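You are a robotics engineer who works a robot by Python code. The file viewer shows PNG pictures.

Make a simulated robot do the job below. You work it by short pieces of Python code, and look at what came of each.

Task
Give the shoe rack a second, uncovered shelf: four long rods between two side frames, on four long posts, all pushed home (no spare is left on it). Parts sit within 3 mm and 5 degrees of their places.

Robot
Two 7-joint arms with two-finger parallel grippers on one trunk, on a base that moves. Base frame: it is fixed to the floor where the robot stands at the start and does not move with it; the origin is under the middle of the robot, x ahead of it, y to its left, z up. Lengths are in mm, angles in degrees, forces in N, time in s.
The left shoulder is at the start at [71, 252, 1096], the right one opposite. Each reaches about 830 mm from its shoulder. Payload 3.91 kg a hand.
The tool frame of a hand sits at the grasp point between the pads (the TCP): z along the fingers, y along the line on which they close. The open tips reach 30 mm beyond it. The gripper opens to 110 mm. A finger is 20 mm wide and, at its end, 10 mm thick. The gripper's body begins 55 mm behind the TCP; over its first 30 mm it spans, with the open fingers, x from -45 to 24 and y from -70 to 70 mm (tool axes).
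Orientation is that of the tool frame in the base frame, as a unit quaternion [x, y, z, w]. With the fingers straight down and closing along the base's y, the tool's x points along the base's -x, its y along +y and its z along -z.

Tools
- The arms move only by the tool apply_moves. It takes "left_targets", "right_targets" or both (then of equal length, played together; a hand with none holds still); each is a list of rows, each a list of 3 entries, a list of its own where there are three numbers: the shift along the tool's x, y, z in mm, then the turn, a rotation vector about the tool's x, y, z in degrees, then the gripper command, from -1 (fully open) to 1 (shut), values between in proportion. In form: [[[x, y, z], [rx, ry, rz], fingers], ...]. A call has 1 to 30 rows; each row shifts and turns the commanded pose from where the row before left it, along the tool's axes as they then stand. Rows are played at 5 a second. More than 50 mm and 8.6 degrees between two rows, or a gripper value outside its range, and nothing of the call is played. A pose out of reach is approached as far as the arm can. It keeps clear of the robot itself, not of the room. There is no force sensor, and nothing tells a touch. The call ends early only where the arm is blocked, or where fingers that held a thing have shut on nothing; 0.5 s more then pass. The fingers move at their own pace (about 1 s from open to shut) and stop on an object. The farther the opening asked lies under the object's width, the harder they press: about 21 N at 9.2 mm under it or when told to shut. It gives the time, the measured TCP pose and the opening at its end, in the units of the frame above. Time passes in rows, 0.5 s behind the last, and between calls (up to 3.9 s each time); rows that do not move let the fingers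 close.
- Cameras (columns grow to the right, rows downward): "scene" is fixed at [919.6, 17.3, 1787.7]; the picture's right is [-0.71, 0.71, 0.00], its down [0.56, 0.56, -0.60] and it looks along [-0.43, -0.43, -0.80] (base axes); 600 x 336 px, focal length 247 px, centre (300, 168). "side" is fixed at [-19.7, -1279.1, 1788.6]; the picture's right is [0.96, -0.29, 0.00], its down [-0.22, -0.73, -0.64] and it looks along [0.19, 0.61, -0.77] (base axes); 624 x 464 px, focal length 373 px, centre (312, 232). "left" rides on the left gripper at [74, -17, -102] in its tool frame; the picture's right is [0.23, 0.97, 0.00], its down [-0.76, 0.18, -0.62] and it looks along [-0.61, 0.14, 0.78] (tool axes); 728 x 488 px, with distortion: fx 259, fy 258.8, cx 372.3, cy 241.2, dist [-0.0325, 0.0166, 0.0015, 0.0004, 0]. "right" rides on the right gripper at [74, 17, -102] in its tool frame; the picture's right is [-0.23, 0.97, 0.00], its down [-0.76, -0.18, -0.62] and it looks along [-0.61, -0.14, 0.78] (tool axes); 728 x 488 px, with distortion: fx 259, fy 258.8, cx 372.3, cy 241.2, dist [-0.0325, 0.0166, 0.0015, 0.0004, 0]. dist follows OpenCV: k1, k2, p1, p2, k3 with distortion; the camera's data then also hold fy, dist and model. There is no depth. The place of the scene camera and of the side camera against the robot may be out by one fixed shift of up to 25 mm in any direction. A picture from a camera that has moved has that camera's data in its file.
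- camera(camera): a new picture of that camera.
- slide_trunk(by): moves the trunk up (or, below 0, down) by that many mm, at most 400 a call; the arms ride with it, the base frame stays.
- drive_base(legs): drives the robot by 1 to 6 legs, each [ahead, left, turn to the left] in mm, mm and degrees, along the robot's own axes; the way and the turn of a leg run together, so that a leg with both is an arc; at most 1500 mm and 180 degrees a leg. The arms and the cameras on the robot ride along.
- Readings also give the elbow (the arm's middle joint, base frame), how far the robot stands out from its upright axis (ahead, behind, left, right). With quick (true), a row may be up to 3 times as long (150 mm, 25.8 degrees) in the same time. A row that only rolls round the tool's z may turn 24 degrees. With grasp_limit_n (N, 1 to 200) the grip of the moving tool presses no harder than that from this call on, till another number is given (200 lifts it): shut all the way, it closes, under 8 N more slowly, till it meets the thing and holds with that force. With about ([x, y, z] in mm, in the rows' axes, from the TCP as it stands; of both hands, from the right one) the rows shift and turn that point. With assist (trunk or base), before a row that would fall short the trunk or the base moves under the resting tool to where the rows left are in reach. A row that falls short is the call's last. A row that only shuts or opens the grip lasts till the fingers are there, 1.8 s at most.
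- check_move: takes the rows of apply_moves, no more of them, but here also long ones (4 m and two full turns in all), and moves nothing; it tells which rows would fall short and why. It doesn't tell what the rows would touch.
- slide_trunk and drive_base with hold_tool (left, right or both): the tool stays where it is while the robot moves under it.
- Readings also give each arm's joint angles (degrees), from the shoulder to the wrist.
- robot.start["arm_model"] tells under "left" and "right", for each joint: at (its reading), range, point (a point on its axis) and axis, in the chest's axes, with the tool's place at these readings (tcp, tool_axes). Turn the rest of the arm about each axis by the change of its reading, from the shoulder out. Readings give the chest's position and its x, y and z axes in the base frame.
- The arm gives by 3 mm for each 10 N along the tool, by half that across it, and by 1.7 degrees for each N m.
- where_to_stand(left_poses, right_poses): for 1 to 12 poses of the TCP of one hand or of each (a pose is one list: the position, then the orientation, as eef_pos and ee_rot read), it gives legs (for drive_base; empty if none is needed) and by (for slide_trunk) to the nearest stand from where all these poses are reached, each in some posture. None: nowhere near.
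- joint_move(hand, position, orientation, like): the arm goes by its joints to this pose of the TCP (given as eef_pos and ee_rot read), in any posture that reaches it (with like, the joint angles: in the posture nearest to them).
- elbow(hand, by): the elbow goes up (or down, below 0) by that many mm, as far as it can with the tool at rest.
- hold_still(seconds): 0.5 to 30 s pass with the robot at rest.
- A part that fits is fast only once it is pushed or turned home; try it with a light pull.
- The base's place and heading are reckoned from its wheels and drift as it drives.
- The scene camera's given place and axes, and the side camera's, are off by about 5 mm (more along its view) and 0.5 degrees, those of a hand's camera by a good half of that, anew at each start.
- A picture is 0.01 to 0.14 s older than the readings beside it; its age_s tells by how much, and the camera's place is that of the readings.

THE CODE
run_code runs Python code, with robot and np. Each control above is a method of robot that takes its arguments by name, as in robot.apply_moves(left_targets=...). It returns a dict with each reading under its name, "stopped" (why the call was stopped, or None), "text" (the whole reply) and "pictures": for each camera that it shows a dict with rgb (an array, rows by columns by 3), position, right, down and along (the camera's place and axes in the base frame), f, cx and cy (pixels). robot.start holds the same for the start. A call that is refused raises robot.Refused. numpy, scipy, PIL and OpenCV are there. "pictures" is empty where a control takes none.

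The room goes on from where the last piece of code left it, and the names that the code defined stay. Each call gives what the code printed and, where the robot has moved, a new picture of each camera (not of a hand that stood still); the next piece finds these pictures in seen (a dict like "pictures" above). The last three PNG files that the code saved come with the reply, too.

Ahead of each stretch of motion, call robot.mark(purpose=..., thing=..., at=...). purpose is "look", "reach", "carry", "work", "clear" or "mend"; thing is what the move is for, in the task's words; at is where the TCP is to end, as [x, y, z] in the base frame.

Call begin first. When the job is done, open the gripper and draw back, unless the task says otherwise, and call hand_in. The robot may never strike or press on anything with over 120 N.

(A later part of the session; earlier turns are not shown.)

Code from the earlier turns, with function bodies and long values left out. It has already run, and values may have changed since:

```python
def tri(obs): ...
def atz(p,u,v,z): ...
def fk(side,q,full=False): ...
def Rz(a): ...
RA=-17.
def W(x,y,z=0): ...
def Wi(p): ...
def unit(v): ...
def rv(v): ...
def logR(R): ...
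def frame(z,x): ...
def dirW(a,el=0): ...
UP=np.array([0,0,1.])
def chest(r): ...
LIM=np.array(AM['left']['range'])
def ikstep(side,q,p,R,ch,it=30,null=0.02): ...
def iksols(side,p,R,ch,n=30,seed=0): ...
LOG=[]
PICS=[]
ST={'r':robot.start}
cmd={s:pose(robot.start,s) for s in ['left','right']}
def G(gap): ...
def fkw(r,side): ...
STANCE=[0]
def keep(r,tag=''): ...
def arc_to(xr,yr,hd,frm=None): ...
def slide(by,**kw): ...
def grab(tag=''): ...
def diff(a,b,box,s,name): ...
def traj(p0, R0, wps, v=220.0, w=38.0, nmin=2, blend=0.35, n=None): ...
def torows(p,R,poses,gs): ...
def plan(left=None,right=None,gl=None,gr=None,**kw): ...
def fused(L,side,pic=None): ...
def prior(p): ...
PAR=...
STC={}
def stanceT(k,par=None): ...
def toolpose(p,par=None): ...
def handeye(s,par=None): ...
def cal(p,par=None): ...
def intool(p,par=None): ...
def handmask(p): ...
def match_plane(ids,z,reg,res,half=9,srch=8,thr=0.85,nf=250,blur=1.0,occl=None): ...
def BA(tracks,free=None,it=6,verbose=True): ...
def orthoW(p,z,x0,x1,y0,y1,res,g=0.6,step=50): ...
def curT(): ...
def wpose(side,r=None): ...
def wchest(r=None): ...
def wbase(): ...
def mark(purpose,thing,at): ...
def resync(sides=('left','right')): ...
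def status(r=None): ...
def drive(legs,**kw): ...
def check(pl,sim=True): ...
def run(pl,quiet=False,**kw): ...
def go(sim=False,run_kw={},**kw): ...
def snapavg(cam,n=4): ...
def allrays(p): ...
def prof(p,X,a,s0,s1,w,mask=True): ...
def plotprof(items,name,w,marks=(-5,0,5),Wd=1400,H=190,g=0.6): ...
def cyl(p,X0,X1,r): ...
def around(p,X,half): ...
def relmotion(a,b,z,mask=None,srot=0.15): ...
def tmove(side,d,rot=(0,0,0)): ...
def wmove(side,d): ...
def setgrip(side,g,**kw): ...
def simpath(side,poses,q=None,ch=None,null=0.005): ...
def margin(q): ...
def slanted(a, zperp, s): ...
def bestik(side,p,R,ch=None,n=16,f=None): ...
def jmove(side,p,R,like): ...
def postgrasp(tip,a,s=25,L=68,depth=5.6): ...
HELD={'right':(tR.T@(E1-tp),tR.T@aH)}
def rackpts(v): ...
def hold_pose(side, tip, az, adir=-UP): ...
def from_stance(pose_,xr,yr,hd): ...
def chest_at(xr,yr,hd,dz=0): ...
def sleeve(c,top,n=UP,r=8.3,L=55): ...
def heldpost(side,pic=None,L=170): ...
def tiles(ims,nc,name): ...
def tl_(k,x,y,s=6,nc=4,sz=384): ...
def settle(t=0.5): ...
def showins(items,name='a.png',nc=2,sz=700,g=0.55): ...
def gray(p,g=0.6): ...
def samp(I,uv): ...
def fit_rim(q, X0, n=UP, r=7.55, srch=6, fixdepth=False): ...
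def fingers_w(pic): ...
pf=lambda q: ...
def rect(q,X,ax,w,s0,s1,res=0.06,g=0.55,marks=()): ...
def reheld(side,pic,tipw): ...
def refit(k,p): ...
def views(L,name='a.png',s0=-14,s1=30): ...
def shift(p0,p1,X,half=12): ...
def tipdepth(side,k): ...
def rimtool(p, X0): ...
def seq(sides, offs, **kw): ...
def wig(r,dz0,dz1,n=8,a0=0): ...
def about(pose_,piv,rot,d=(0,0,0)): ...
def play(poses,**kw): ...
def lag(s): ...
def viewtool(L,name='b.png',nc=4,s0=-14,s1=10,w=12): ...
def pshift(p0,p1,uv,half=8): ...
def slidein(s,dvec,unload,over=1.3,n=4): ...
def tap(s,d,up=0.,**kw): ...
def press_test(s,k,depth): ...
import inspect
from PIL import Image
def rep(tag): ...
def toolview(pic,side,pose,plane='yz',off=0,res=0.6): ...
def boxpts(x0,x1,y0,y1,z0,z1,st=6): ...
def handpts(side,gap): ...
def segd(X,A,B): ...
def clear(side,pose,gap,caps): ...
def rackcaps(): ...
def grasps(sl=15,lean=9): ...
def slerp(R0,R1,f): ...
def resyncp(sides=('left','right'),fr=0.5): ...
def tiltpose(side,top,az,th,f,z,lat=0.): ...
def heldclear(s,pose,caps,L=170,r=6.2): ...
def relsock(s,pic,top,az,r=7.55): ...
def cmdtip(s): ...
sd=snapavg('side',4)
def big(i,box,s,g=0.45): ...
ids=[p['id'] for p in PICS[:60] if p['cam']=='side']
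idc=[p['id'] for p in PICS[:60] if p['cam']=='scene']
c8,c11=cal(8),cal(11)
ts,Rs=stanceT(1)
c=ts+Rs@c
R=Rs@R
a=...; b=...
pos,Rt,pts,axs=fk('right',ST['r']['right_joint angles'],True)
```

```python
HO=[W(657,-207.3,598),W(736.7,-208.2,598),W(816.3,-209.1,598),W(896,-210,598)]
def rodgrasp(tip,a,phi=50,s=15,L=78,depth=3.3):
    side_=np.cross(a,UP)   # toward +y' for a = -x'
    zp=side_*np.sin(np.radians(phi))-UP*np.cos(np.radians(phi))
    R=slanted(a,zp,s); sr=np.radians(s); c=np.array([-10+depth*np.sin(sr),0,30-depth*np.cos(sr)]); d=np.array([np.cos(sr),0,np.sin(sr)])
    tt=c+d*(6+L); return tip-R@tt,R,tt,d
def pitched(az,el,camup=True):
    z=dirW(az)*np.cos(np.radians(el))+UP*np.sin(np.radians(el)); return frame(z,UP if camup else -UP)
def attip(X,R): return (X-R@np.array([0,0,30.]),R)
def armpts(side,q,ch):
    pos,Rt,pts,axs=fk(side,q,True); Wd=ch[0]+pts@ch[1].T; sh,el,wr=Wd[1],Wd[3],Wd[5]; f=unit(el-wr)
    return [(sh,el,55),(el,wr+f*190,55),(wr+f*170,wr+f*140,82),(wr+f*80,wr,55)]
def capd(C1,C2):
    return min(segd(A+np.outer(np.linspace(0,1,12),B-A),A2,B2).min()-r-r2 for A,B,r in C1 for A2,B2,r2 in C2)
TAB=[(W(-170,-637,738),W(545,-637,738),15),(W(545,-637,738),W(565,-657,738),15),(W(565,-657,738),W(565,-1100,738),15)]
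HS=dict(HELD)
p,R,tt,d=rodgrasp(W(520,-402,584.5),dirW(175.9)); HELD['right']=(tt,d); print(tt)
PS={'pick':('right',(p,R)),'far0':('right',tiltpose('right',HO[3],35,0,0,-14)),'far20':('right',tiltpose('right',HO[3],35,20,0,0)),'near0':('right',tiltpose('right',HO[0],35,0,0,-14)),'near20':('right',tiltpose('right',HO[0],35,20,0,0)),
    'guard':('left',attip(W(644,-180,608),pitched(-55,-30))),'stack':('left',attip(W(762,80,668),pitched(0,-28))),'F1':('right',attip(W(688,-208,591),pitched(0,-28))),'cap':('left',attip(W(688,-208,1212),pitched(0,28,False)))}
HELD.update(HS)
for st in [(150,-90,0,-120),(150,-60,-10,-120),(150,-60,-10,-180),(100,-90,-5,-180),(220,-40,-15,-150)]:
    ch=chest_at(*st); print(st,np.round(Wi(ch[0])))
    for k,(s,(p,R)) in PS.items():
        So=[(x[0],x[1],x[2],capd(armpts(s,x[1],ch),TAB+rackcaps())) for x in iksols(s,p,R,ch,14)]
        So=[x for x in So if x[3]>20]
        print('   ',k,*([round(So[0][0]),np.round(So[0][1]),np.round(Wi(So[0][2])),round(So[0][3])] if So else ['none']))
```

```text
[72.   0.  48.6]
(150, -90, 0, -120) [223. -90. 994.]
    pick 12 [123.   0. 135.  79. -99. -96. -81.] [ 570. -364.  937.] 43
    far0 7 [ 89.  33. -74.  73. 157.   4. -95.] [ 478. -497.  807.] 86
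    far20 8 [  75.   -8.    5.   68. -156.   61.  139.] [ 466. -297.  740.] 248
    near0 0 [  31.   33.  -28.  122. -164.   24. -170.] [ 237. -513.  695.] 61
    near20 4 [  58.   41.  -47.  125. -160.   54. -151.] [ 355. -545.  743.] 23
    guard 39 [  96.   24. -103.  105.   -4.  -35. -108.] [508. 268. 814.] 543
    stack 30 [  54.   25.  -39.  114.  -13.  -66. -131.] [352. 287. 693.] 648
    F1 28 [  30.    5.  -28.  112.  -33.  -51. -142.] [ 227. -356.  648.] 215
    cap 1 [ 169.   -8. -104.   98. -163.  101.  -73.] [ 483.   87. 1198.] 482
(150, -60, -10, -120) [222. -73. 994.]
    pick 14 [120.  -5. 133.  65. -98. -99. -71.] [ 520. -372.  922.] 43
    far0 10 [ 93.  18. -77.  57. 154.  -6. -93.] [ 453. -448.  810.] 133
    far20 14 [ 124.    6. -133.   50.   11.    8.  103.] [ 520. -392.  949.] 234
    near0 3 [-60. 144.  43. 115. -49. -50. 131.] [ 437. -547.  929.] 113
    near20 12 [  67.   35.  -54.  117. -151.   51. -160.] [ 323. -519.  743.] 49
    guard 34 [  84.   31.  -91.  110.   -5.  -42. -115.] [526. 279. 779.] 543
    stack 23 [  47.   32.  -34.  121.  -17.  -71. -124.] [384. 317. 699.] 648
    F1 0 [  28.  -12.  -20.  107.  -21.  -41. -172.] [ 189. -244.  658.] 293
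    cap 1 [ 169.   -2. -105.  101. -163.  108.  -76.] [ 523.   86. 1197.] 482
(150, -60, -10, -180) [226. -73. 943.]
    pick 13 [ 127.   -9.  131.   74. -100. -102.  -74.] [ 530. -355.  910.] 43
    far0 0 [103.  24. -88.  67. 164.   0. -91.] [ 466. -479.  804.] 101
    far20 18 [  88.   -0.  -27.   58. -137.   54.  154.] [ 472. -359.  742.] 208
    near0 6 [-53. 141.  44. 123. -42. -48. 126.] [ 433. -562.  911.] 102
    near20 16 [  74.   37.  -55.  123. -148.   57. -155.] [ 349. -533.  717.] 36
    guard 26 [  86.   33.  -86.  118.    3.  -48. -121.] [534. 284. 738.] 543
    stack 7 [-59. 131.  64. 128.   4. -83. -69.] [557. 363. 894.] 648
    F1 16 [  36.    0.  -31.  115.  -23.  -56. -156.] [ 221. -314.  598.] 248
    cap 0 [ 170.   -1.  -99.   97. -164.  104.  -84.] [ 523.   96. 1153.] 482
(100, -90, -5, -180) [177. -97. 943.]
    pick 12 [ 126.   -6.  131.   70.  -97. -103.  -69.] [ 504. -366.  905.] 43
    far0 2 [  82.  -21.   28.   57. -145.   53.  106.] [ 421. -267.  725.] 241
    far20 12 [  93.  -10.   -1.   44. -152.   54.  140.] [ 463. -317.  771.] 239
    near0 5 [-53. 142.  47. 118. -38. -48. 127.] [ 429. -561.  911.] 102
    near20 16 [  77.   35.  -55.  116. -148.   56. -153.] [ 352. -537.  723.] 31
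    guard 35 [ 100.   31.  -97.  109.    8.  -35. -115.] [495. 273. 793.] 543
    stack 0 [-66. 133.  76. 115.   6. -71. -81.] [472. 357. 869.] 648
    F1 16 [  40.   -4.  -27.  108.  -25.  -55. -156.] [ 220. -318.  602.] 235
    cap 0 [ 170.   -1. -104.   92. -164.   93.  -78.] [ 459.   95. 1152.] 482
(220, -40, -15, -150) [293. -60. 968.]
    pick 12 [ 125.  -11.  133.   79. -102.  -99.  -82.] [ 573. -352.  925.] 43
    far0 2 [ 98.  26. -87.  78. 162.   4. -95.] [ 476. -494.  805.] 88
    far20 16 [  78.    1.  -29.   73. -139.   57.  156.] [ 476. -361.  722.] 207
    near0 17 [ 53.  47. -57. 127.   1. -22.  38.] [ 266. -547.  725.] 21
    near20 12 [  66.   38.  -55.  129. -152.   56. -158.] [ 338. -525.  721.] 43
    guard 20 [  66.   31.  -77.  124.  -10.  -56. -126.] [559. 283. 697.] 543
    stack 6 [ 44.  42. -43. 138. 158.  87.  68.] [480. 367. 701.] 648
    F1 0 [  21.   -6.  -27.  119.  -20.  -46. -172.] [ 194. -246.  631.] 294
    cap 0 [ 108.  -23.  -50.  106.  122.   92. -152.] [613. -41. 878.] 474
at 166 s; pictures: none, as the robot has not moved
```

```python
import time
def marg(q): return np.minimum(q-LIM[:,0],LIM[:,1]-q).min()
def simfull(side,q,poses,ch,caps=None,null=0.005):
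    m=99;e=0;c=999;s6=99;dq=0
    for i,(p,R) in enumerate(poses):
        q2,ee,el=ikstep(side,q,p,R,ch,null=null); dq=max(dq,abs(q2-q).max()); q=q2; m=min(m,marg(q)); e=max(e,ee); s6=min(s6,abs(q[5]))
        if caps and i%3==0: c=min(c,capd(armpts(side,q,ch),caps))
    return q,dict(m=round(m),e=round(e,1),c=round(c),s6=round(s6),dq=round(dq))
CAPS=TAB+[c for c in rackcaps() if max(Wi(c[0])[1],Wi(c[1])[1])>-770]
t0=time.time()
for st in [(150,-90,0,-150),(150,-150,10,-150),(250,-60,-10,-120),(120,-220,15,-180)]:
  ch=chest_at(*st); print(st)
  for phi in (45,):
    p,R,tt,d=rodgrasp(W(520,-402,584.5),dirW(175.9),phi=phi); HELD['right']=(tt,d)
    So=iksols('right',p,R,ch,40); seen_=[]
    for m,q,el in So:
        if any(abs(q-x).max()<22 for x in seen_): continue
        seen_.append(q); c=capd(armpts('right',q,ch),CAPS)
        if c<10 or m<3: continue
        ps=traj(p,R,[(p+60*UP,R),tiltpose('right',HO[2],45,20,0,20),tiltpose('right',HO[2],45,0,0,-14)])
        q2,info=simfull('right',q,ps,ch,CAPS)
        print('   ',round(m),np.round(q),np.round(Wi(el)),round(c),'->',np.round(q2),info)
HELD.update(HS); print(time.time()-t0)
```

```text
(150, -90, 0, -150)
    15 [128.  -4. 132.  87. -99. -94. -81.] [ 576. -339.  940.] 51 -> [ 134.  -23.  147.   92.  -28.  -86. -147.] {'m': 0, 'e': np.float64(71.4), 'c': 53, 's6': 65, 'dq': 8}
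    7 [132.   0. 140.  87.  74.  88. 100.] [ 575. -363.  962.] 51 -> [134. -23. 147.  92. 152.  86.  33.] {'m': 0, 'e': np.float64(71.3), 'c': 52, 's6': 65, 'dq': 8}
(150, -150, 10, -150)
    14 [129.  -2. 133. 101.  85.  93.  91.] [ 615. -336.  944.] 51 -> [134. -23. 147. 101. 159.  90.  32.] {'m': 0, 'e': np.float64(53.1), 'c': 52, 's6': 66, 'dq': 9}
    12 [130.  -0. 135. 101. -97. -91. -88.] [ 616. -344.  953.] 51 -> [ 134.  -23.  147.  101.  -21.  -90. -148.] {'m': 0, 'e': np.float64(53.1), 'c': 53, 's6': 66, 'dq': 9}
(250, -60, -10, -120)
    12 [ 125.  -10.  135.   92. -101.  -90.  -90.] [ 627. -343.  953.] 51 -> [ 133.  -23.  147.  102.  -30.  -94. -157.] {'m': 0, 'e': np.float64(188.4), 'c': 53, 's6': 72, 'dq': 8}
    11 [-55. 122.  45.  92. -32.  55. 161.] [ 436. -625.  956.] 11 -> [-66. 141.  58. 100. -73. -25. 150.] {'m': 0, 'e': np.float64(0.8), 'c': 25, 's6': 1, 'dq': 61}
    9 [121. -14. 128.  92.  84.  96.  89.] [ 625. -323.  931.] 51 -> [133. -23. 147. 102. 150.  94.  23.] {'m': 0, 'e': np.float64(188.4), 'c': 52, 's6': 72, 'dq': 8}
    6 [-48. 126.  33.  92. 158. -52. -26.] [ 458. -615.  977.] 22 -> [-66. 141.  58. 100. 107.  26. -30.] {'m': 0, 'e': np.float64(27.4), 'c': 38, 's6': 1, 'dq': 44}
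(120, -220, 15, -180)
    12 [134.  -5. 135. 106. -93. -92. -85.] [ 596. -346.  952.] 51 -> [ 138.  -23.  147.  101.  -18.  -83. -145.] {'m': 0, 'e': np.float64(70.6), 'c': 53, 's6': 59, 'dq': 9}
    12 [127. -11. 126. 106.  94. 102.  96.] [ 585. -315.  912.] 51 -> [138. -23. 147. 101. 162.  83.  35.] {'m': 0, 'e': np.float64(70.5), 'c': 52, 's6': 59, 'dq': 9}
1.5092310905456543
at 166 s; pictures: none, as the robot has not moved
```

```python
ts,Rs=stanceT(1); b=LOG[PICS[11]['log']]['robot x, y, heading']; print('stance1',Wi(ts+Rs@np.array([*b[:2],0])),b[2]-RA)
def rodpose(tip,a,phi,s,L,zc):
    # hand leaning phi toward +y', slanted s toward the tip; the rod crosses the finger's axis at tool z=zc, L from the tip
    zp=-np.cross(a,UP)*np.sin(np.radians(phi))-UP*np.cos(np.radians(phi))
    R=slanted(a,zp,s); sr=np.radians(s); d=np.array([np.cos(sr),0,np.sin(sr)]); tt=np.array([0,0,zc])+L*d
    return (tip-R@tt,R),(tt,d)
a=dirW(175.9); tip=W(528,-283,584.5)
g1,_=rodpose(tip,a,45,0,13,27.3); g2,H=rodpose(tip+90*a,a,30,25,72,14); HELD['right']=H; print(H)
for st in [(520,230,-70,-150),(450,200,-60,-150),(400,150,-55,-150),(450,260,-55,-150),(560,260,-75,-150)]:
    ch=chest_at(*st); print(st)
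    So=iksols('right',*g1,ch,40); seen_=[]
    for m,q,el in So:
        if any(abs(q-x).max()<25 for x in seen_): continue
        seen_.append(q)
        if m<8 or q[1]>95: continue
        ps=traj(*g1,[(g1[0]+90*a,g1[1]),g2]); q1,i1=simfull('right',q,ps,ch)
        out=[]
        for h in (HO[3],HO[0]):
            ps=traj(*g2,[(g2[0]+40*UP,g2[1]),tiltpose('right',h,-30,20,0,20),tiltpose('right',h,-30,0,0,-14)])
            q2,info=simfull('right',q1,ps,ch); out+=[np.round(q2),list(map(int,info.values()))]
        print('   ',round(m),np.round(q),'->',np.round(q1),i1['m'],*out)
    for az in (-100,-120):
        So=iksols('left',*attip(W(910,-180,608),pitched(az,-33)),ch,20)
        if So: print('    guard',az,round(So[0][0]),np.round(So[0][1]),np.round(Wi(So[0][2])))
HELD.update(HS)
for st in [(0,-90,-25,-60),(50,-60,-25,-60),(0,-150,-10,-60),(-50,-120,-15,-100),(50,0,-35,-60)]:
    ch=chest_at(*st); print(st)
    for k in ('stack','F1','cap'):
        s,(p,R)=PS[k]; So=[(x[0],x[1],x[2],capd(armpts(s,x[1],ch),CAPS)) for x in iksols(s,p,R,ch,20)]
        print('   ',k,*([round(So[0][0]),np.round(So[0][1]),np.round(Wi(So[0][2])),round(So[0][3])] if So else ['none']))
```

```text
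stance1 [509.1 283.6   0. ] -69.4
(array([65.3,  0. , 44.4]), array([0.9, 0. , 0.4]))
(520, 230, -70, -150)
    16 [ 31.  -7. -26. 120. 140.  82. 129.] -> [ 43. -14. -21. 105. 128. 107. 124.] 8 [ 45. -23. -36.  88. 164.  45. 172.] [0, 114, 999, 45, 11] [ 31.  11. -32. 132. 164.  57. 172.] [0, 134, 999, 57, 35]
    13 [ 29. -10. -24. 120. -42. -80. -54.] -> [  42.  -17.  -19.  105.  -55. -104.  -58.] 6 [ 50. -20. -42.  88.  -9. -46.   4.] [0, 0, 999, 46, 10] [ 19. -19. -13. 129.  20. -63. -45.] [0, 0, 999, 63, 10]
    12 [  55.   22.  -55.  120.  -17. -103.  -16.] -> [  48.   -4.  -30.  105.  -41. -115.  -48.] 0 [ 50. -20. -42.  88.  -9. -46.   4.] [0, 0, 999, 46, 10] [ 19. -17. -14. 129.  20. -62. -43.] [0, 0, 999, 62, 11]
    guard -100 21 [  66.   67.  -66.  123.    4.  -30. -120.] [1095.  251.  826.]
    guard -120 30 [ 110.   69. -113.  114.   -4.   -3. -109.] [1117.  208.  902.]
(450, 200, -60, -150)
    16 [ 30.  -7. -29. 120. 132.  89. 139.] -> [ 41. -16. -20. 106. 124. 111. 130.] 4 [ 45. -23. -28.  85. 160.  42. 172.] [0, 128, 999, 42, 11] [ 23.   1. -30. 131. 164.  54. 172.] [0, 65, 999, 54, 21]
    guard -100 31 [ 111.   62. -114.  113.  -11.  -16.  -93.] [1043.  240.  896.]
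    guard -120 43 [ 91.  63. -84. 101. 120. -20. 120.] [1032.  260.  853.]
(400, 150, -55, -150)
    15 [ 29.  -8. -37. 118. 126.  95. 148.] -> [ 38. -20. -24. 106. 118. 114. 135.] 1 [ 43. -23. -26.  82. 149.  40. 172.] [0, 182, 999, 40, 12] [ 16. -10. -32. 129. 164.  49. 172.] [0, 10, 999, 49, 13]
    guard -100 36 [ 109.   65. -110.  108.    3.   -5. -111.] [986. 258. 895.]
    guard -120 49 [ 53.  45. -22.  95. -87.  57. -59.] [898. 271. 728.]
(450, 260, -55, -150)
    20 [ 35.  -3. -19. 119. -40. -89. -42.] -> [  47.   -9.  -12.  104.  -49. -112.  -51.] 3 [ 54. -20. -26.  85. -13. -44.   3.] [0, 0, 999, 44, 10] [ 23. -19.  -4. 129.  15. -59. -37.] [1, 0, 999, 59, 11]
    14 [ 33.  -9. -15. 119. 137.  84. 132.] -> [ 46. -13.  -9. 104. 126. 108. 126.] 7 [ 52. -23. -19.  85. 164.  43. 172.] [0, 74, 999, 43, 10] [ 28.   5. -20. 131. 164.  56. 172.] [0, 102, 999, 56, 26]
    9 [  51.   25.  -44.  119.  -18. -106.  -13.] -> [  48.   -5.  -16.  104.  -44. -115.  -47.] 0 [ 54. -20. -26.  85. -13. -44.   3.] [0, 0, 999, 44, 10] [ 23. -18.  -5. 129.  15. -59. -36.] [0, 0, 999, 59, 12]
    guard -100 39 [ 104.   47.  -98.   99.   27.  -15. -133.] [1022.  272.  853.]
    guard -120 58 [ 71.  35. -41.  86. -94.  49. -50.] [953. 285. 732.]
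(560, 260, -75, -150)
    18 [ 62.  26. -58. 117.  -9. -97. -14.] -> [  55.    3.  -35.  101.  -29. -115.  -44.] 0 [ 50. -20. -39.  88.  -1. -46.  -7.] [0, 0, 999, 46, 10] [ 25. -18.  -8. 126.  27. -69. -48.] [0, 0, 999, 69, 9]
    18 [ 35.  -5. -23. 117. -33. -80. -55.] -> [  47.  -11.  -21.  101.  -46. -104.  -58.] 11 [ 50. -20. -39.  88.  -1. -46.  -7.] [0, 0, 999, 46, 10] [ 24. -20.  -7. 126.  26. -70. -51.] [0, 0, 999, 70, 9]
    14 [ 33.  -9. -21. 117. 145.  78. 121.] -> [ 47. -13. -19. 101. 131. 103. 120.] 10 [ 47. -23. -35.  89. 164.  46. 168.] [0, 120, 999, 46, 10] [ 23. -23.  -5. 135. 164.  79. 126.] [0, 203, 999, 79, 6]
    guard -100 18 [  37.   53.  -30.  126.   16.  -40. -147.] [1080.  278.  741.]
    guard -120 27 [  31.   21.    5.  117. -122.   66.  -41.] [942. 271. 644.]
(0, -90, -25, -60)
    stack 47 [  44.   45.  -22.   97.   -9.  -51. -113.] [338. 283. 803.] 648
    F1 none
    cap 21 [  88.   -2.  -24.  102.  124.   58. -144.] [425. -39. 860.] 471
(50, -60, -25, -60)
    stack 38 [  40.   46.  -26.  106.  -14.  -59. -107.] [374. 319. 799.] 648
    F1 13 [  65.  -10.  -54.   54.  -28.  -30. -125.] [ 217. -323.  770.] 246
    cap 11 [ 134.   23.  -89.  105.  -20. -104.   80.] [ 557.   94. 1093.] 482
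(0, -150, -10, -60)
    stack 44 [  60.   33.  -31.   84.   -4.  -42. -128.] [296. 226. 789.] 648
    F1 14 [  69.   -9.  -53.   49.  -35.  -37. -109.] [ 247. -371.  781.] 199
    cap 30 [127.  17. -81.  95. -24. -85.  83.] [ 457.   94. 1058.] 482
(-50, -120, -15, -100)
    stack 42 [  65.   35.  -30.   82.    0.  -46. -130.] [300. 234. 769.] 648
    F1 6 [  82.  -17.  -53.   31.  -30.  -29. -112.] [ 230. -329.  799.] 243
    cap 38 [129.  17. -75.  85. -24. -77.  79.] [ 432.   83. 1024.] 482
(50, 0, -35, -60)
    stack 33 [  31.   46.  -18.  111.  -18.  -65. -103.] [406. 342. 798.] 648
    F1 5 [  72.  -18.  -54.   37.  -21.  -17. -133.] [ 210. -263.  803.] 302
    cap 14 [  85.   -9.  -21.  104.  111.   59. -148.] [444. -48. 850.] 465
at 166 s; pictures: none, as the robot has not moved
```

```python
from scipy.spatial import cKDTree
def handw(side,pose,gap): return pose[0]+np.vstack(handpts(side,gap))@pose[1].T
def hh(pl_,pr_,gl=0,gr=10): return round(cKDTree(handw('left',pl_,gl)).query(handw('right',pr_,gr))[0].min())
g1,_=rodpose(tip,a,45,0,13,27.3); g2,H=rodpose(tip+90*a,a,35,22,76,14); HELD['right']=H; print(H)
for az in (-25,-35):
    print(az,[[hh(attip(W(910,-182,608),pitched(ga,-33)),tiltpose('right',HO[3],az,th,0,z)) for th,z in ((0,-14),(20,0))] for ga in (-105,-115,-125)],handw('right',tiltpose('right',HO[3],az,0,0,-14),10)[:,2].min())
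print('g1 low',np.round(Wi(min(handw('right',g1,16)[len(handpts('right',16)[0]):],key=lambda x:x[2]))))
res=[]
for x in (380,440,500,560):
  for y in (220,280,340):
    for hd in (-50,-60,-70):
      for dz in (-120,-190):
        ch=chest_at(x,y,hd,dz)
        Sg=iksols('left',*attip(W(910,-182,608),pitched(-118,-33)),ch,6)
        if not Sg: continue
        best=None
        for q0 in ([35,-3,-19,119,-40,-89,-42],[45,15,-35,119,-25,-98,-25]):
            q,e,el=ikstep('right',q0,*g1,ch)
            q1,i1=simfull('right',q,traj(*g1,[(g1[0]+90*a,g1[1]),g2]),ch); m=i1['m']; qs=[]
            for h in (HO[3],HO[0]):
                q2,info=simfull('right',q1,traj(*g2,[tiltpose('right',h,-32,20,0,20),tiltpose('right',h,-32,0,0,-14)]),ch); m=min(m,info['m']); qs.append(np.round(q2))
            if best is None or m>best[0]: best=(m,np.round(q1),*qs)
        res.append((best[0],(x,y,hd,dz),round(Sg[0][1][3]),*best[1:]))
for r_ in sorted(res,key=lambda r:-r[0])[:10]: print(*r_)
HELD.update(HS)
```

```text
(array([70.5,  0. , 42.5]), array([0.9, 0. , 0.4]))
-25 [[17, 31], [30, 36], [29, 38]] 603.6744498785026
-35 [[4, 23], [17, 29], [28, 33]] 603.6744498785026
g1 low [ 572. -185.  600.]
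8 (560, 340, -60, -120) 86 [  52.   23.  -27.  102.  -14. -107.  -30.] [ 51.  -9. -22.  91.   5. -40.  -8.] [ 26.   4.   3. 122.  38. -52. -34.]
6 (560, 340, -50, -120) 73 [  41.   33.  -18.  110.   -8. -109.  -24.] [ 46.  -1. -16. 101.   4. -42.  -3.] [ 16.   8.  12. 128.  42. -47. -30.]
5 (500, 340, -60, -120) 78 [  58.   15.  -30.   94.  -19. -108.  -30.] [ 58. -15. -23.  78.  -1. -35.  -3.] [ 32.   0.  -5. 117.  29. -50. -29.]
4 (380, 340, -50, -120) 29 [  62.    9.  -26.   84.  -23. -110.  -26.] [ 71. -17. -18.  57. -16. -28.  13.] [ 37.  -3.  -7. 111.  12. -45. -15.]
4 (440, 340, -50, -120) 52 [  56.   16.  -24.   95.  -20. -111.  -27.] [ 61. -12. -18.  76.  -8. -35.   5.] [ 30.   0.  -2. 118.  21. -47. -21.]
4 (500, 340, -50, -120) 64 [  49.   24.  -22.  104.  -14. -111.  -27.] [ 53.  -7. -17.  90.  -2. -39.  -0.] [ 24.   4.   5. 124.  31. -48. -26.]
3 (560, 280, -50, -120) 88 [  30.    9.   -3.  119.  -33. -105.  -45.] [ 36. -16. -11. 108.   0. -43. -18.] [ 12. -15.  18. 135.  43. -57. -51.]
3 (560, 280, -60, -120) 98 [  45.   21.  -29.  111.  -19. -112.  -29.] [ 45. -10. -28.  98.  -4. -41.  -1.] [ 17.   5.  -4. 130.  32. -47. -28.]
2 (500, 280, -60, -120) 92 [  51.   12.  -31.  103.  -25. -113.  -30.] [ 52. -15. -29.  85. -10. -38.   5.] [ 24.   1. -11. 125.  21. -47. -22.]
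2 (560, 280, -70, -120) 107 [  53.   13.  -37.  102.  -22. -109.  -33.] [ 48. -16. -33.  87.  -2. -38.  -6.] [ 25.   1. -12. 123.  31. -51. -33.]
at 166 s; pictures: none, as the robot has not moved
```

```python
print('shelf unit foot',Wi(atz(cal(sd),415,112,0)),'shoes',Wi(atz(cal(11),220,100,0)))
NX=(560,335,-58,-130); chN=chest_at(*NX)
STK=[(W(718,45,z),W(718,97,z),9) for z in (590,610,630,650,668)]+[(W(985,45,z),W(985,97,z),9) for z in (630,668)]+[(W(718,80,z),W(985,80,z),14) for z in (630,665)]
for phi in (40,45,50):
    g2,H=rodpose(tip+95*a,a,phi,22,76,16); X=handw('right',g2,18); Xr=np.array([Wi(x) for x in X]); over=(np.hypot(Xr[:,0]-838,Xr[:,1]+175)<305)|((Xr[:,0]>460)&(Xr[:,1]>-160))
    q,e,el=ikstep('right',[52,23,-27,102,-14,-107,-30],*g2,chN); print(phi,'lowest over table',Xr[over][:,2].min().round(),np.round(q),np.round(Wi(el)))
HELD['right']=H
for h in (HO[3],HO[2]):
    q,e,el=ikstep('right',[51,-5,-22,91,5,-40,-8],*tiltpose('right',h,-28,0,0,-14),chN); print(np.round(q),np.round(Wi(el)),capd(armpts('right',q,chN),STK))
guard=attip(W(910,-182,608),pitched(-118,-35))
for m,q,el in iksols('left',*guard,chN,20)[:8]: print(round(m),np.round(q),np.round(Wi(el)),round(capd(armpts('left',q,chN),STK)),clear('left',guard,0,STK))
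def rebase(pose,frm,to,dz=0):
    Q=Rz(to[2]-frm[2]); return (W(to[0],to[1],dz)+Q@(pose[0]-W(frm[0],frm[1],0)),Q@pose[1])
here=(219.2,-325.9,-95)
tl=rebase(guard,NX,here,250+240); tr=rebase(g1,NX,here,250+230)
tr=(tr[0]+W(-20,170,0),slerp(cmd['right'][1],tr[1],0.6)); tl=(tl[0]+W(60,130,0),tl[1])
print(np.round(Wi(tl[0])),np.round(Wi(tr[0])),logR(cmd['left'][1].T@tl[1]))
l1_=tmove('left',[-10,0,-55]); 
wl=[l1_,(W(560,-735,1130),cmd['left'][1]@rv([0,0,-45])),(W(400,-770,1150),tl[1]@rv([0,0,60])),tl]
wr=[tmove('right',[-10,0,-55]),tr]
pl=plan(left=wl,right=wr,gl=lambda f:G(34) if f<0.3 else 1,gr=lambda f:G(34) if f<0.5 else G(16),w=40)
ok=check(pl,True)
for s in pl: print(s,[int(min(clear(s,x,34,rackcaps()))) for x in pl[s][0]],simfull(s,np.array(ST['r'][s+'_joint angles']),pl[s][0],wchest(),rackcaps())[1])
```

```text
shelf unit foot [1207.6 1592.7    0. ] shoes [-490.6 1786.3    0. ]
40 lowest over table 589.0 [  48.   26.  -27.  107.  -18. -108.  -27.] [328. -19. 679.]
45 lowest over table 582.0 [  47.   26.  -29.  108.  -22. -106.  -24.] [323. -15. 678.]
50 lowest over table 574.0 [  46.   27.  -31.  108.  -26. -104.  -20.] [318. -11. 677.]
[ 52.  -3. -23.  95.  11. -43.  -8.] [480.  48. 660.] 49.21790952266048
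[ 44.   6. -20. 108.  18. -45. -10.] [409.  55. 647.] 108.7610810789921
29 [  60.    6.  -20.   86. -130.   63.  -44.] [926. 273. 679.] -42 [np.float64(154.2), np.float64(28.8)]
26 [  59.    3.  -17.   86. -133.   66.  -46.] [912. 269. 676.] -44 [np.float64(154.2), np.float64(28.8)]
24 [ 120.   27. -123.   86.  -38.   -2.  -56.] [1093.  205.  918.] 31 [np.float64(154.2), np.float64(28.8)]
5 [ 95.  33. -84.  86.  74. -22. 167.] [1086.  260.  817.] 22 [np.float64(154.2), np.float64(28.8)]
0 [  58.  -23.   14.   86. -155.   83.  -70.] [792. 207. 696.] -44 [np.float64(154.2), np.float64(28.8)]
0 [ 59. -23.  14.  86.  25. -83. 110.] [792. 207. 696.] -44 [np.float64(154.2), np.float64(28.8)]
0 [ 112.   31. -111.   86.   71.   -6. -172.] [1098.  224.  888.] 30 [np.float64(154.2), np.float64(28.8)]
0 [ 112.   31. -111.   86.   71.   -6. -172.] [1098.  224.  888.] 30 [np.float64(154.2), np.float64(28.8)]
[ 270. -809. 1115.] [-176. -624. 1084.] [ 31.1   7.  175. ]
   sim left 8 [ 537. -740. 1132.] q [-44.  78.  56. 118. -31.  47. 162.] err 0.0 elbow [ 800. -377. 1192.]
   sim left 10 [ 506. -747. 1137.] q [-66.  83.  78. 123. -33.  37. 172.] err 39.2 elbow [ 801. -394. 1220.]
   sim left 11 [ 491. -750. 1139.] q [-66.  84.  80. 125. -37.  35. 172.] err 90.0 elbow [ 801. -404. 1223.]
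   sim left 12 [ 475. -754. 1141.] q [-66.  86.  81. 126. -43.  33. 172.] err 136.5 elbow [ 800. -416. 1225.]
   sim left 13 [ 459. -757. 1143.] q [-66.  89.  80. 127. -47.  31. 172.] err 174.9 elbow [ 798. -429. 1226.]
   sim left 16 [ 412. -768. 1146.] q [ -3. 135.   1. 129.  44.  20. 172.] err 0.0 elbow [ 695. -500. 1441.]
   sim left 19 [ 363. -781. 1140.] q [-10. 147.   5. 127.  73.  24. 172.] err 11.5 elbow [ 633. -540. 1469.]
   sim left 20 [ 346. -786. 1136.] q [-13. 147.   9. 127.  79.  22. 172.] err 19.3 elbow [ 631. -551. 1463.]
   sim left 21 [ 329. -791. 1131.] q [-16. 147.  14. 126.  86.  18. 172.] err 25.6 elbow [ 628. -564. 1455.]
   sim left 24 [ 278. -807. 1117.] q [-31. 142.  34. 121. 115.   1. 172.] err 0.0 elbow [ 638. -608. 1400.]
   sim left 25 [ 270. -809. 1115.] q [-32. 145.  34. 121. 120.   3. 172.] err 0.0 elbow [ 627. -614. 1403.]
   sim right 8 [-190. -651. 1006.] q [-41.  72.  38. 116. 140. -43. -87.] err 0.0 elbow [-350. -249. 1161.]
   sim right 16 [-183. -638. 1044.] q [-56.  69.  62. 133. 100. -40. -47.] err 0.0 elbow [-346. -222. 1184.]
   sim right 23 [-177. -627. 1077.] q [-56.  70.  72. 144.  74. -56. -18.] err 12.6 elbow [-350. -230. 1191.]
   sim right 24 [-176. -625. 1081.] q [-55.  71.  73. 144.  72. -58. -15.] err 24.2 elbow [-351. -234. 1193.]
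   sim right 25 [-176. -624. 1084.] q [-55.  72.  74. 144.  71. -60. -14.] err 29.8 elbow [-352. -237. 1194.]
check: 26 rows; left hand would fall short: row 11, 12, 13, 14, 15, 16, 17, 18, 19, 20, 21, 22, 23, 24, 25, 26 (row 11: joint 1, 7 at its end (1 is at the shoulder); short by 11.0 mm and 6.0 degrees; another posture of the arm reaches the last pose; with assist the robot looks for a place from which the rows are in reach)
right hand would fall short: row 24, 25 (row 24: joint 4 at its end (1 is at the shoulder); short by 6.0 mm and 3.0 degrees; the last pose is in reach with the trunk moved by -150.0 mm; with assist the robot looks for a place from which the rows are in reach)
left [13, 38, 37, 33, 30, 36, 35, 35, 30, 25, 26, 31, 36, 43, 48, 48, 52, 61, 74, 84, 90, 98, 109, 112, 114, 116] {'m': 0, 'e': np.float64(174.9), 'c': 111, 's6': 1, 'dq': 84}
right [8, 15, 25, 35, 41, 43, 43, 43, 43, 43, 43, 44, 44, 45, 45, 46, 47, 48, 48, 49, 50, 51, 52, 53, 55, 56] {'m': 0, 'e': np.float64(29.8), 'c': 156, 's6': 38, 'dq': 5}
at 166 s; pictures: scene, side
```

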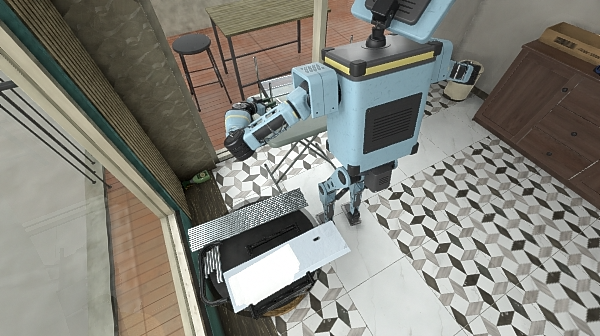

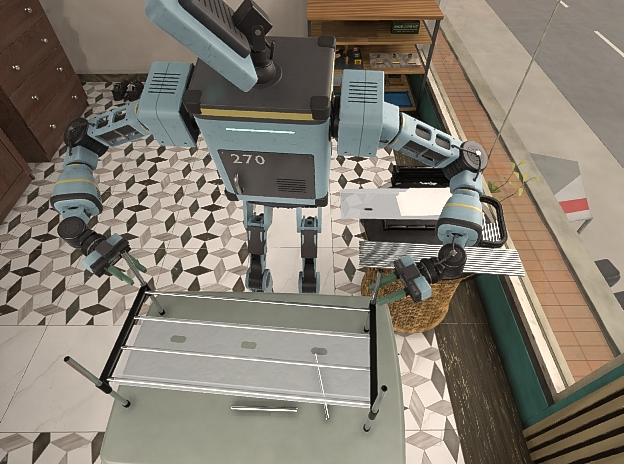

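```python
tl=(W(300,-830,1120),tl[1]); tr=(W(-205,-790,1075),slerp(cmd['right'][1],rebase(g1,NX,here)[1],0.7))
l0=cmd['left']; l1_=(l0[0]+l0[1]@np.array([-25,0,-55.]),l0[1])
def swingroll(R0,R1,f,sgn=1):
    ax=np.cross(R0[:,2],R1[:,2]); ang=np.degrees(np.arctan2(np.linalg.norm(ax),R0[:,2]@R1[:,2])); ax=unit(ax)
    roll=logR((rv(ax*ang)@R0).T@R1)[2]
    if roll*sgn<0: roll+=360*sgn
    return rv(ax*ang*f)@R0@rv([0,0,roll*f])
wl=[l1_,(W(565,-770,1140),swingroll(l0[1],tl[1],0.35)),tl]
wr=[tmove('right',[-20,0,-45]),tr]
pl=plan(left=wl,right=wr,gl=lambda f:G(34) if f<0.3 else 1,gr=lambda f:G(34) if f<0.5 else G(16),w=42)
ok=check(pl,True)
cl={s:[int(min(clear(s,x,34,rackcaps()))) for x in pl[s][0]] for s in pl}
for s in pl: print(s,cl[s],simfull(s,np.array(ST['r'][s+'_joint angles']),pl[s][0],wchest(),rackcaps())[1])
if ok and min(min(c[3:]) for c in cl.values())>18:
    mark('clear','long posts',tl[0]); run(pl); print(ST['r']['stands out'])
```

```text
sim left 8 [ 557. -766. 1122.] q [-10.  78.  28. 110. -41.  57.  55.] err 0.0 elbow [ 795. -406. 1164.]
   sim left 16 [ 423. -802. 1129.] q [-26. 112.  31. 117. -20.  27. -16.] err 0.0 elbow [ 759. -516. 1317.]
   sim left 23 [ 300. -830. 1120.] q [-35. 137.  39. 117. -37.   6. -37.] err 0.0 elbow [ 663. -606. 1374.]
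   sim right 8 [-189. -699. 1015.] q [-35.  82.  32. 114. 137. -35. -81.] err 0.0 elbow [-364. -297. 1188.]
   sim right 16 [-198. -749. 1048.] q [-39.  92.  45. 120.  86. -37. -27.] err 0.0 elbow [-368. -345. 1230.]
   sim right 23 [-205. -790. 1075.] q [-38. 106.  46. 119.  65. -51.  -2.] err 0.0 elbow [-355. -411. 1282.]
check: 24 rows; every row is in reach
left [11, 34, 34, 32, 30, 28, 30, 33, 34, 35, 33, 33, 35, 38, 43, 39, 43, 55, 63, 72, 82, 96, 105, 108] {'m': 10, 'e': np.float64(0.1), 'c': 102, 's6': 6, 'dq': 17}
right [8, 15, 24, 27, 24, 21, 18, 16, 16, 18, 22, 27, 32, 35, 38, 37, 33, 30, 29, 29, 31, 34, 38, 41] {'m': 12, 'e': np.float64(0.0), 'c': 115, 's6': 32, 'dq': 7}
at 166 s; pictures: scene, side
```

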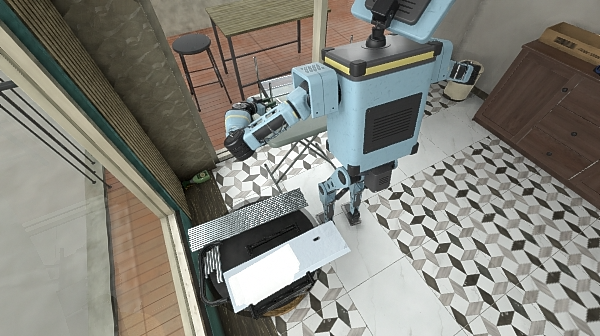

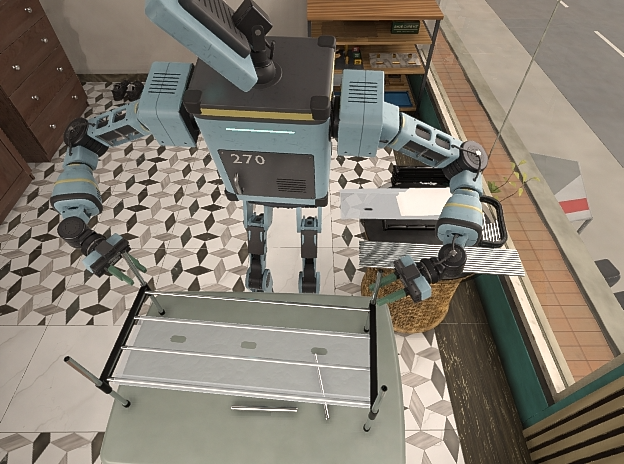

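```python
wl=[tmove('left',[-18,0,-70])]; wr=[tmove('right',[-18,0,-70])]
mark('clear','long posts',wl[0][0])
go(left=wl,right=wr)
mid=(270,140,-85)
for s in cmd: print(s,[int(min(clear(s,rebase(cmd[s],here,tuple(np.array(here)+f*(np.array(mid)-here))),34,rackcaps()))) for f in np.linspace(0,0.4,12)])
mark('reach','long rods',W(540,-283,700))
r=drive([arc_to(*mid,frm=wbase())])
```

```text
check: 2 rows; every row is in reach
t 166.9 stopped: None | base [ 219.2 -325.8] -95.0 chest [ 218.3 -336.6 1233.3] trunk [-481.0, 33.0]
  left room [ 580.9 -721.   995. ] off cmd [-0.4 -1.5 -0.9] [0.03, -0.17, -0.11] gap 34.3 q [-22  70  20 104 -30  57  84] elbow [ 786. -363. 1123.]
  right room [-200.5 -651.4  997.1] off cmd [4.2 0.2 1. ] [0.12, 0.17, 0.03] gap 34.2 q [-19  65  21 106 144 -58 -91] elbow [-335. -258. 1105.]
left [52, 61, 72, 85, 101, 117, 135, 153, 171, 189, 208, 227]
right [54, 56, 59, 65, 72, 82, 93, 105, 117, 130, 144, 158]
t 170.0 stopped: None | base [265.4 130.8] -83.9 chest [ 266.6  120.4 1233. ] trunk [-481.0, 33.0]
  left room [ 694.6 -188.2  994.8] off cmd [0. 0. 0.] [0.0, 0.0, 0.0] gap 34.3 q [-22  70  20 104 -30  57  84] elbow [ 828.  204. 1127.]
  right room [ -84.9 -268.2  996.9] off cmd [0. 0. 0.] [0.0, 0.0, 0.0] gap 34.2 q [-19  65  21 105 144 -58 -91] elbow [-292.   92. 1106.]
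[]
at 170 s; pictures: scene, right, left, side
```

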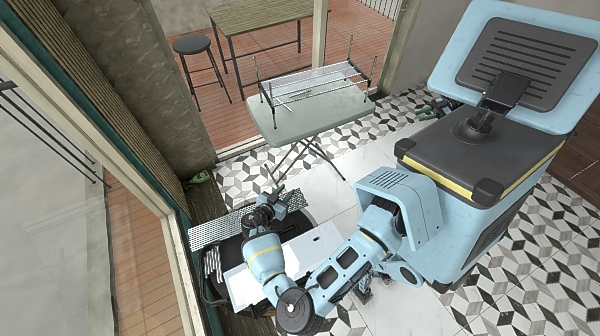

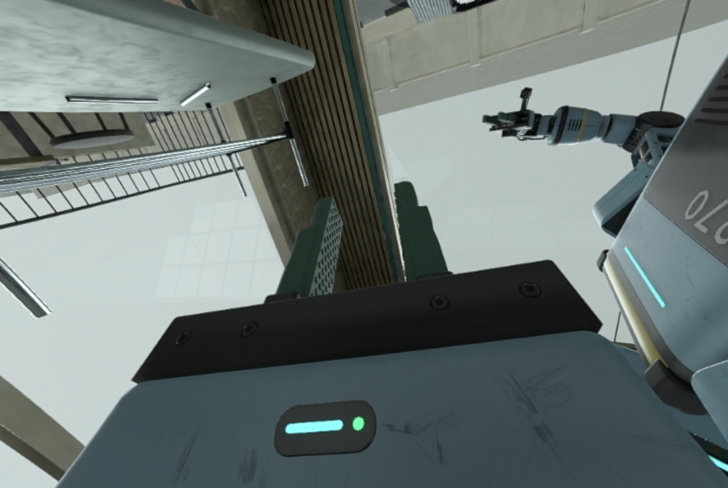

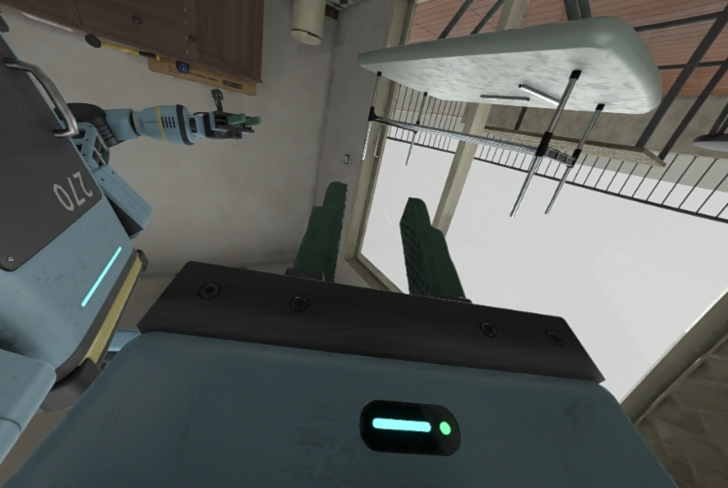

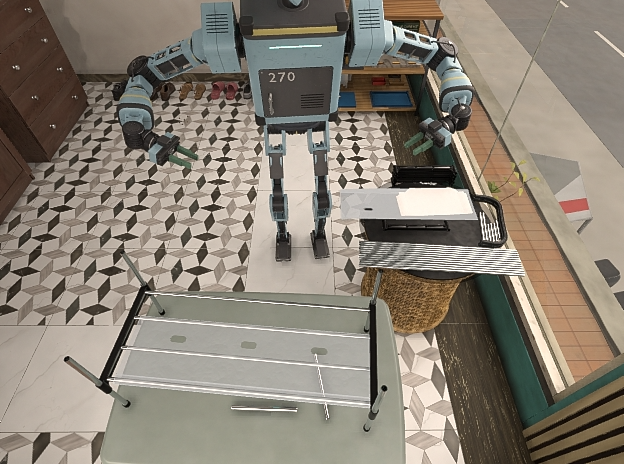

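```python
def curst(): b=wbase(); return (*Wi([*b[:2],0])[:2],b[2]-RA)
def unslide(side,q,pose,st,dz1,n=8):
    for f in np.linspace(0,1,n+1):
        dz=st[3]+(dz1-st[3])*f; q,e,el=ikstep(side,q,pose[0]+(dz-st[3])*UP,pose[1],chest_at(*st[:3],dz),null=0.)
    return q,e,el
guard=attip(W(910,-182,608),pitched(-118,-35))
preG=(guard[0]+W(0,20,110),guard[1]); pre1=(g1[0]+W(0,35,60),g1[1])
qG,e,el=ikstep('left',[110,32,-108,86,-20,8,-75],*preG,chN); print(np.round(qG),e,Wi(el))
qG2,e,el=unslide('left',qG,preG,NX,120); print(np.round(qG2),e,Wi(el))
q1,e,el=ikstep('right',[40,20,-20,119,-15,-92,-30],*pre1,chN); print(np.round(q1),e,Wi(el))
q12,e,el=unslide('right',q1,pre1,NX,120); print(np.round(q12),e,Wi(el))
A=rebase(preG,NX,curst(),250); B=rebase(pre1,NX,curst(),250); print(Wi(A[0]),Wi(B[0]))
```

```text
[ 141.   30. -133.  102.  -16.   -4.  -65.] 0.0001488167864547019 [1104.4  221.6 1025.4]
[ 113.   27. -127.   86.  -17.    6.  -66.] 0.014200630750768767 [1061.6  253.3 1252.9]
[ 38.  25. -19. 131. -15. -99. -34.] 0.030492701472443998 [301.6  28.4 667. ]
[ 26.  24. -21. 119. -12. -96. -33.] 0.004644415096295288 [299.3  37.1 930.7]
[ 382.7 -454.8  985.2] [   2.6 -369.4  913.8]
at 170 s; pictures: none, as the robot has not moved
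```

```python
mark('reach','side frame',A[0]); jmove('left',*A,[103,30,-112,86,-17,0,-80])
mark('reach','long rods',B[0]); jmove('right',*B,q12)
mark('reach','long rods',pre1[0]); r=drive([arc_to(NX[0]+12,NX[1]+8,NX[2],frm=wbase())])
r=slide(-250)
l,r_,sd=snapavg('left',2),snapavg('right',2),snapavg('side',2)
```

```text
aim error [-0.1  0.   0.1]
t 175.8 stopped: None | base [265.3 130.9] -83.9 chest [ 266.4  119.9 1232.6] trunk [-481.0, 33.0]
  left room [ 382.6 -454.8  985.3] off cmd [0. 0. 0.] [0.0, 0.0, 0.0] gap 34.3 q [ 113   27 -127   86  -15    6  -67] elbow [ 680. -161. 1255.]
  right room [ -85.  -268.2  996.5] off cmd [-0.   0.1 -0.4] [0.08, 0.02, -0.05] gap 34.2 q [-19  65  21 106 144 -58 -91] elbow [-293.   95. 1106.]
aim error [ 0.9 -0.2  0. ]
t 180.5 stopped: None | base [265.3 130.9] -83.9 chest [ 266.4  120.1 1232.9] trunk [-481.0, 33.0]
  left room [ 382.8 -455.   985.1] off cmd [ 0.2 -0.3 -0.2] [-0.03, 0.06, 0.0] gap 34.3 q [ 113   27 -127   86  -15    6  -67] elbow [ 680. -161. 1255.]
  right room [   3.5 -369.6  913.8] off cmd [0. 0. 0.] [0.0, 0.0, 0.0] gap 34.2 q [ 26  24 -22 119 -12 -96 -33] elbow [-100.  -23.  934.]
t 184.2 stopped: None | base [569.2 341.2] -57.7 chest [ 573.2  331.8 1232.7] trunk [-481.0, 33.0]
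  left room [ 934.6 -132.   985.2] off cmd [0. 0. 0.] [0.0, 0.0, 0.0] gap 34.3 q [ 113   27 -127   86  -15    6  -67] elbow [1070.  264. 1255.]
  right room [ 555.9 -224.2  914.1] off cmd [0. 0. 0.] [0.0, 0.0, 0.0] gap 34.2 q [ 26  24 -22 119 -12 -96 -33] elbow [308.  37. 932.]
[]
t 187.9 stopped: None | base [569.1 341.2] -57.7 chest [608.5 274.2 983.8] trunk [-231.0, 283.0]
  left room [ 933.4 -132.8  734.5] off cmd [0. 0. 0.] [0.0, 0.0, 0.0] gap 34.3 q [ 142   30 -134  103  -26   -5  -54] elbow [1111.  225. 1030.]
  right room [ 555.1 -225.2  664.7] off cmd [0. 0. 0.] [0.0, 0.0, 0.0] gap 34.2 q [ 37  23 -18 131 -16 -99 -36] elbow [314.  35. 665.]
pic left 171
pic right 172
pic side 173
at 188 s; pictures: scene, right, left, side
```

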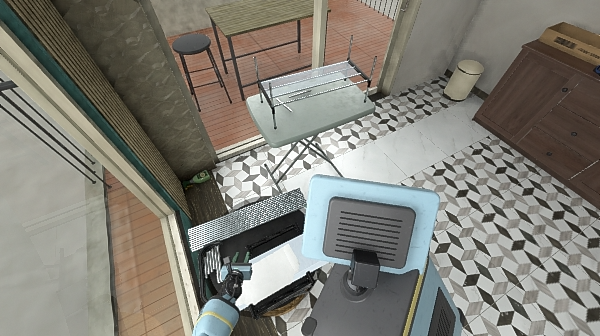

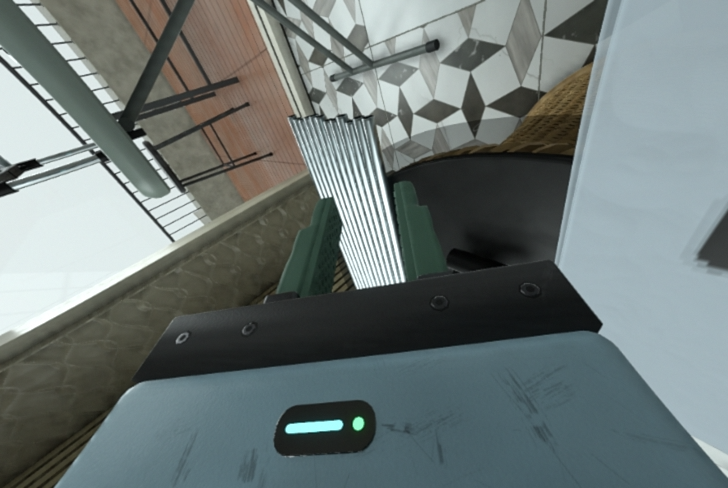

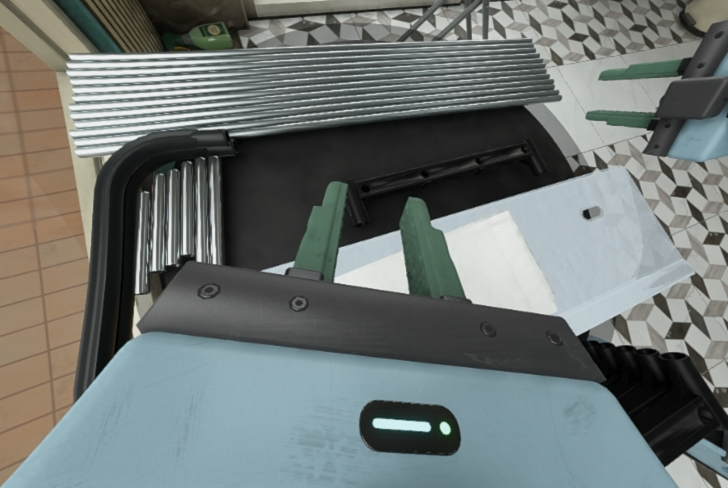

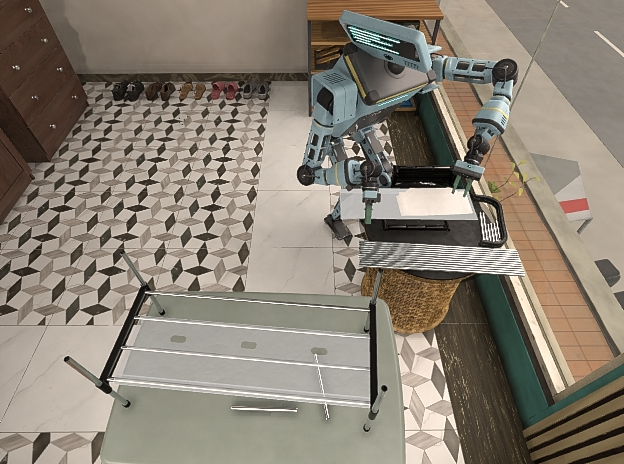

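```python
print(STANCE,PAR[('st',4)])
tiles([orthoW(cal(i),585,440,1180,-460,60,1.0,g=0.55) for i in (171,172,32,12)],2,'a.png')
```

```text
[4] [ 7.4 -9.3 -1.3]
Traceback (most recent call last):
  File "code110", line 2, in <module>
    tiles([orthoW(cal(i),585,440,1180,-460,60,1.0,g=0.55) for i in (171,172,32,12)],2,'a.png')
    ~~~~~^^^^^^^^^^^^^^^^^^^^^^^^^^^^^^^^^^^^^^^^^^^^^^^^^^^^^^^^^^^^^^^^^^^^^^^^^^^^^^^^^^^^^
  File "code36", line 6, in tiles
    w=max(i.width for i in ims);h=max(i.height for i in ims); nr=-(-len(ims)//nc); im=Image.new('RGB',(w*nc,h*nr))
  File "code36", line 6, in <genexpr>
    w=max(i.width for i in ims);h=max(i.height for i in ims); nr=-(-len(ims)//nc); im=Image.new('RGB',(w*nc,h*nr))
          ^^^^^^^
AttributeError: 'numpy.ndarray' object has no attribute 'width'
at 188 s; pictures: none, as the robot has not moved
```

```python
def oW(*a,**k): return Image.fromarray(orthoW(*a,**k))
tiles([oW(cal(i),585,440,1180,-460,60,1.0,g=0.55) for i in (171,172,32,12)],2,'a.png')
```

```text
at 188 s; pictures: a.png
```

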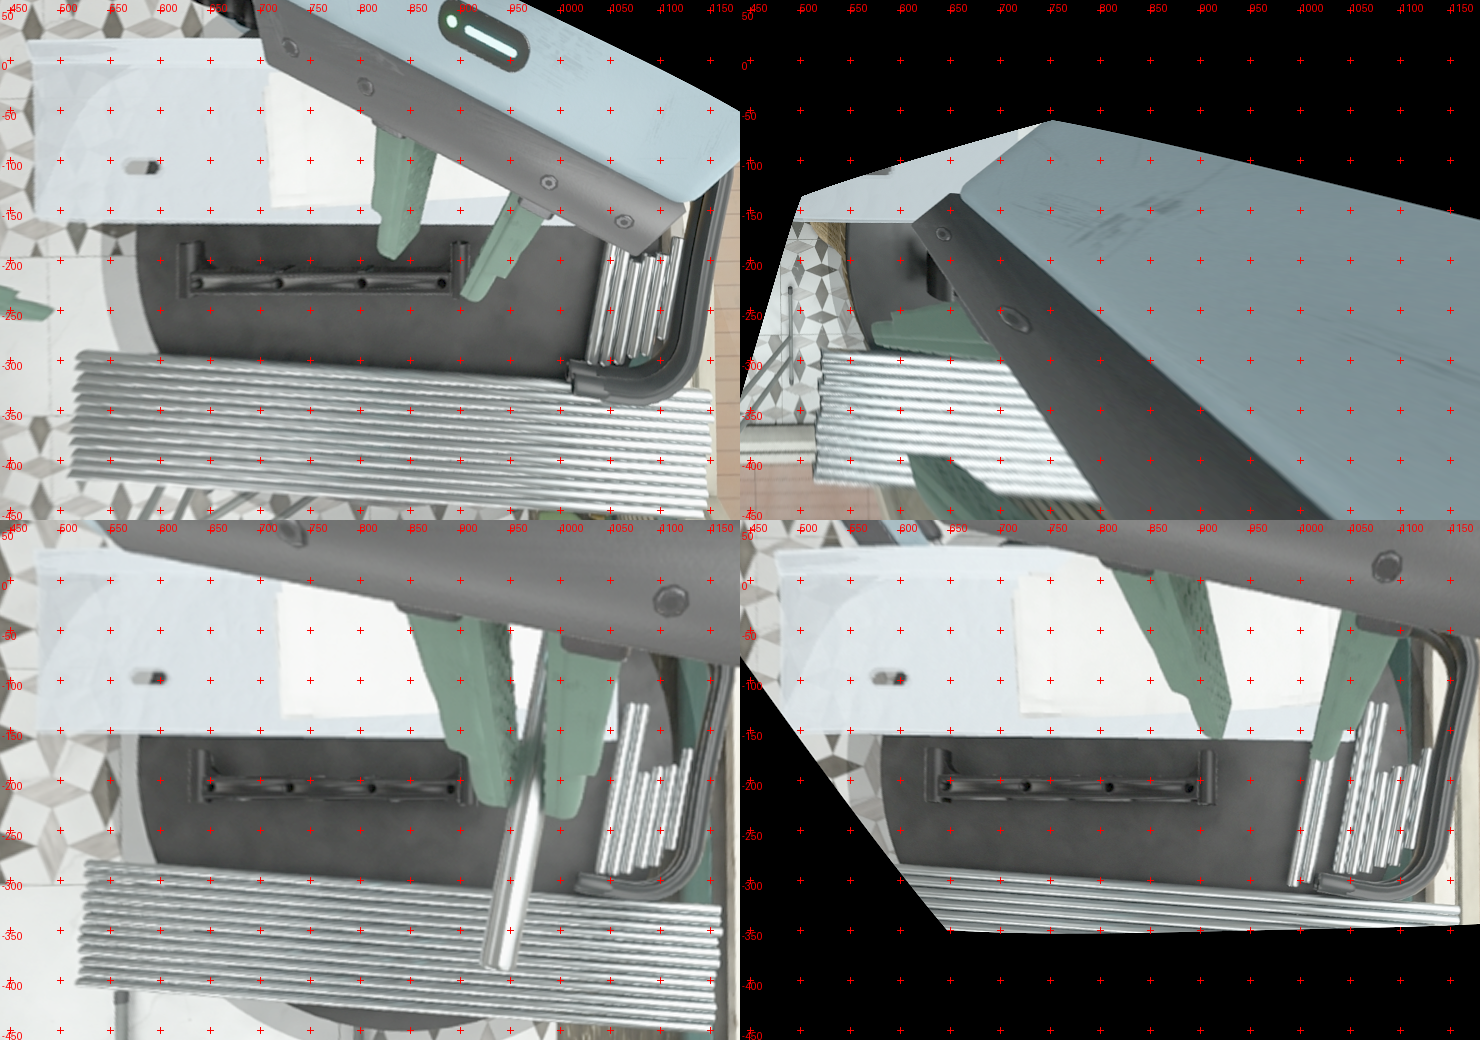

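```python
def nudge_st(dx,dy,dyaw,piv):
    k=STANCE[0]; t,Rs=stanceT(k); c=STC[k]; cw=t+Rs@c; cw2=piv+Rz(dyaw)@(cw-piv)+W(dx,dy,0)
    old={s:(Rs.T@(cmd[s][0]-t),Rs.T@cmd[s][1]) for s in cmd}
    PAR[('st',k)]=np.r_[(cw2-c)[:2],PAR[('st',k)][2]+dyaw]; t,Rs=stanceT(k)
    for s in cmd: cmd[s]=(t+Rs@old[s][0],Rs@old[s][1])
nudge_st(7,9,-0.25,W(590,-100,0))
tiles([oW(cal(i),597,620,940,-240,-160,0.22,g=0.45,step=20) for i in (171,12,22,14)],1,'a.png')
tiles([oW(cal(i),584.5,500,620,-340,-260,0.2,g=0.8,step=20) for i in (171,172,32,10)],2,'b.png')
```

```text
at 188 s; pictures: a.png, b.png
```

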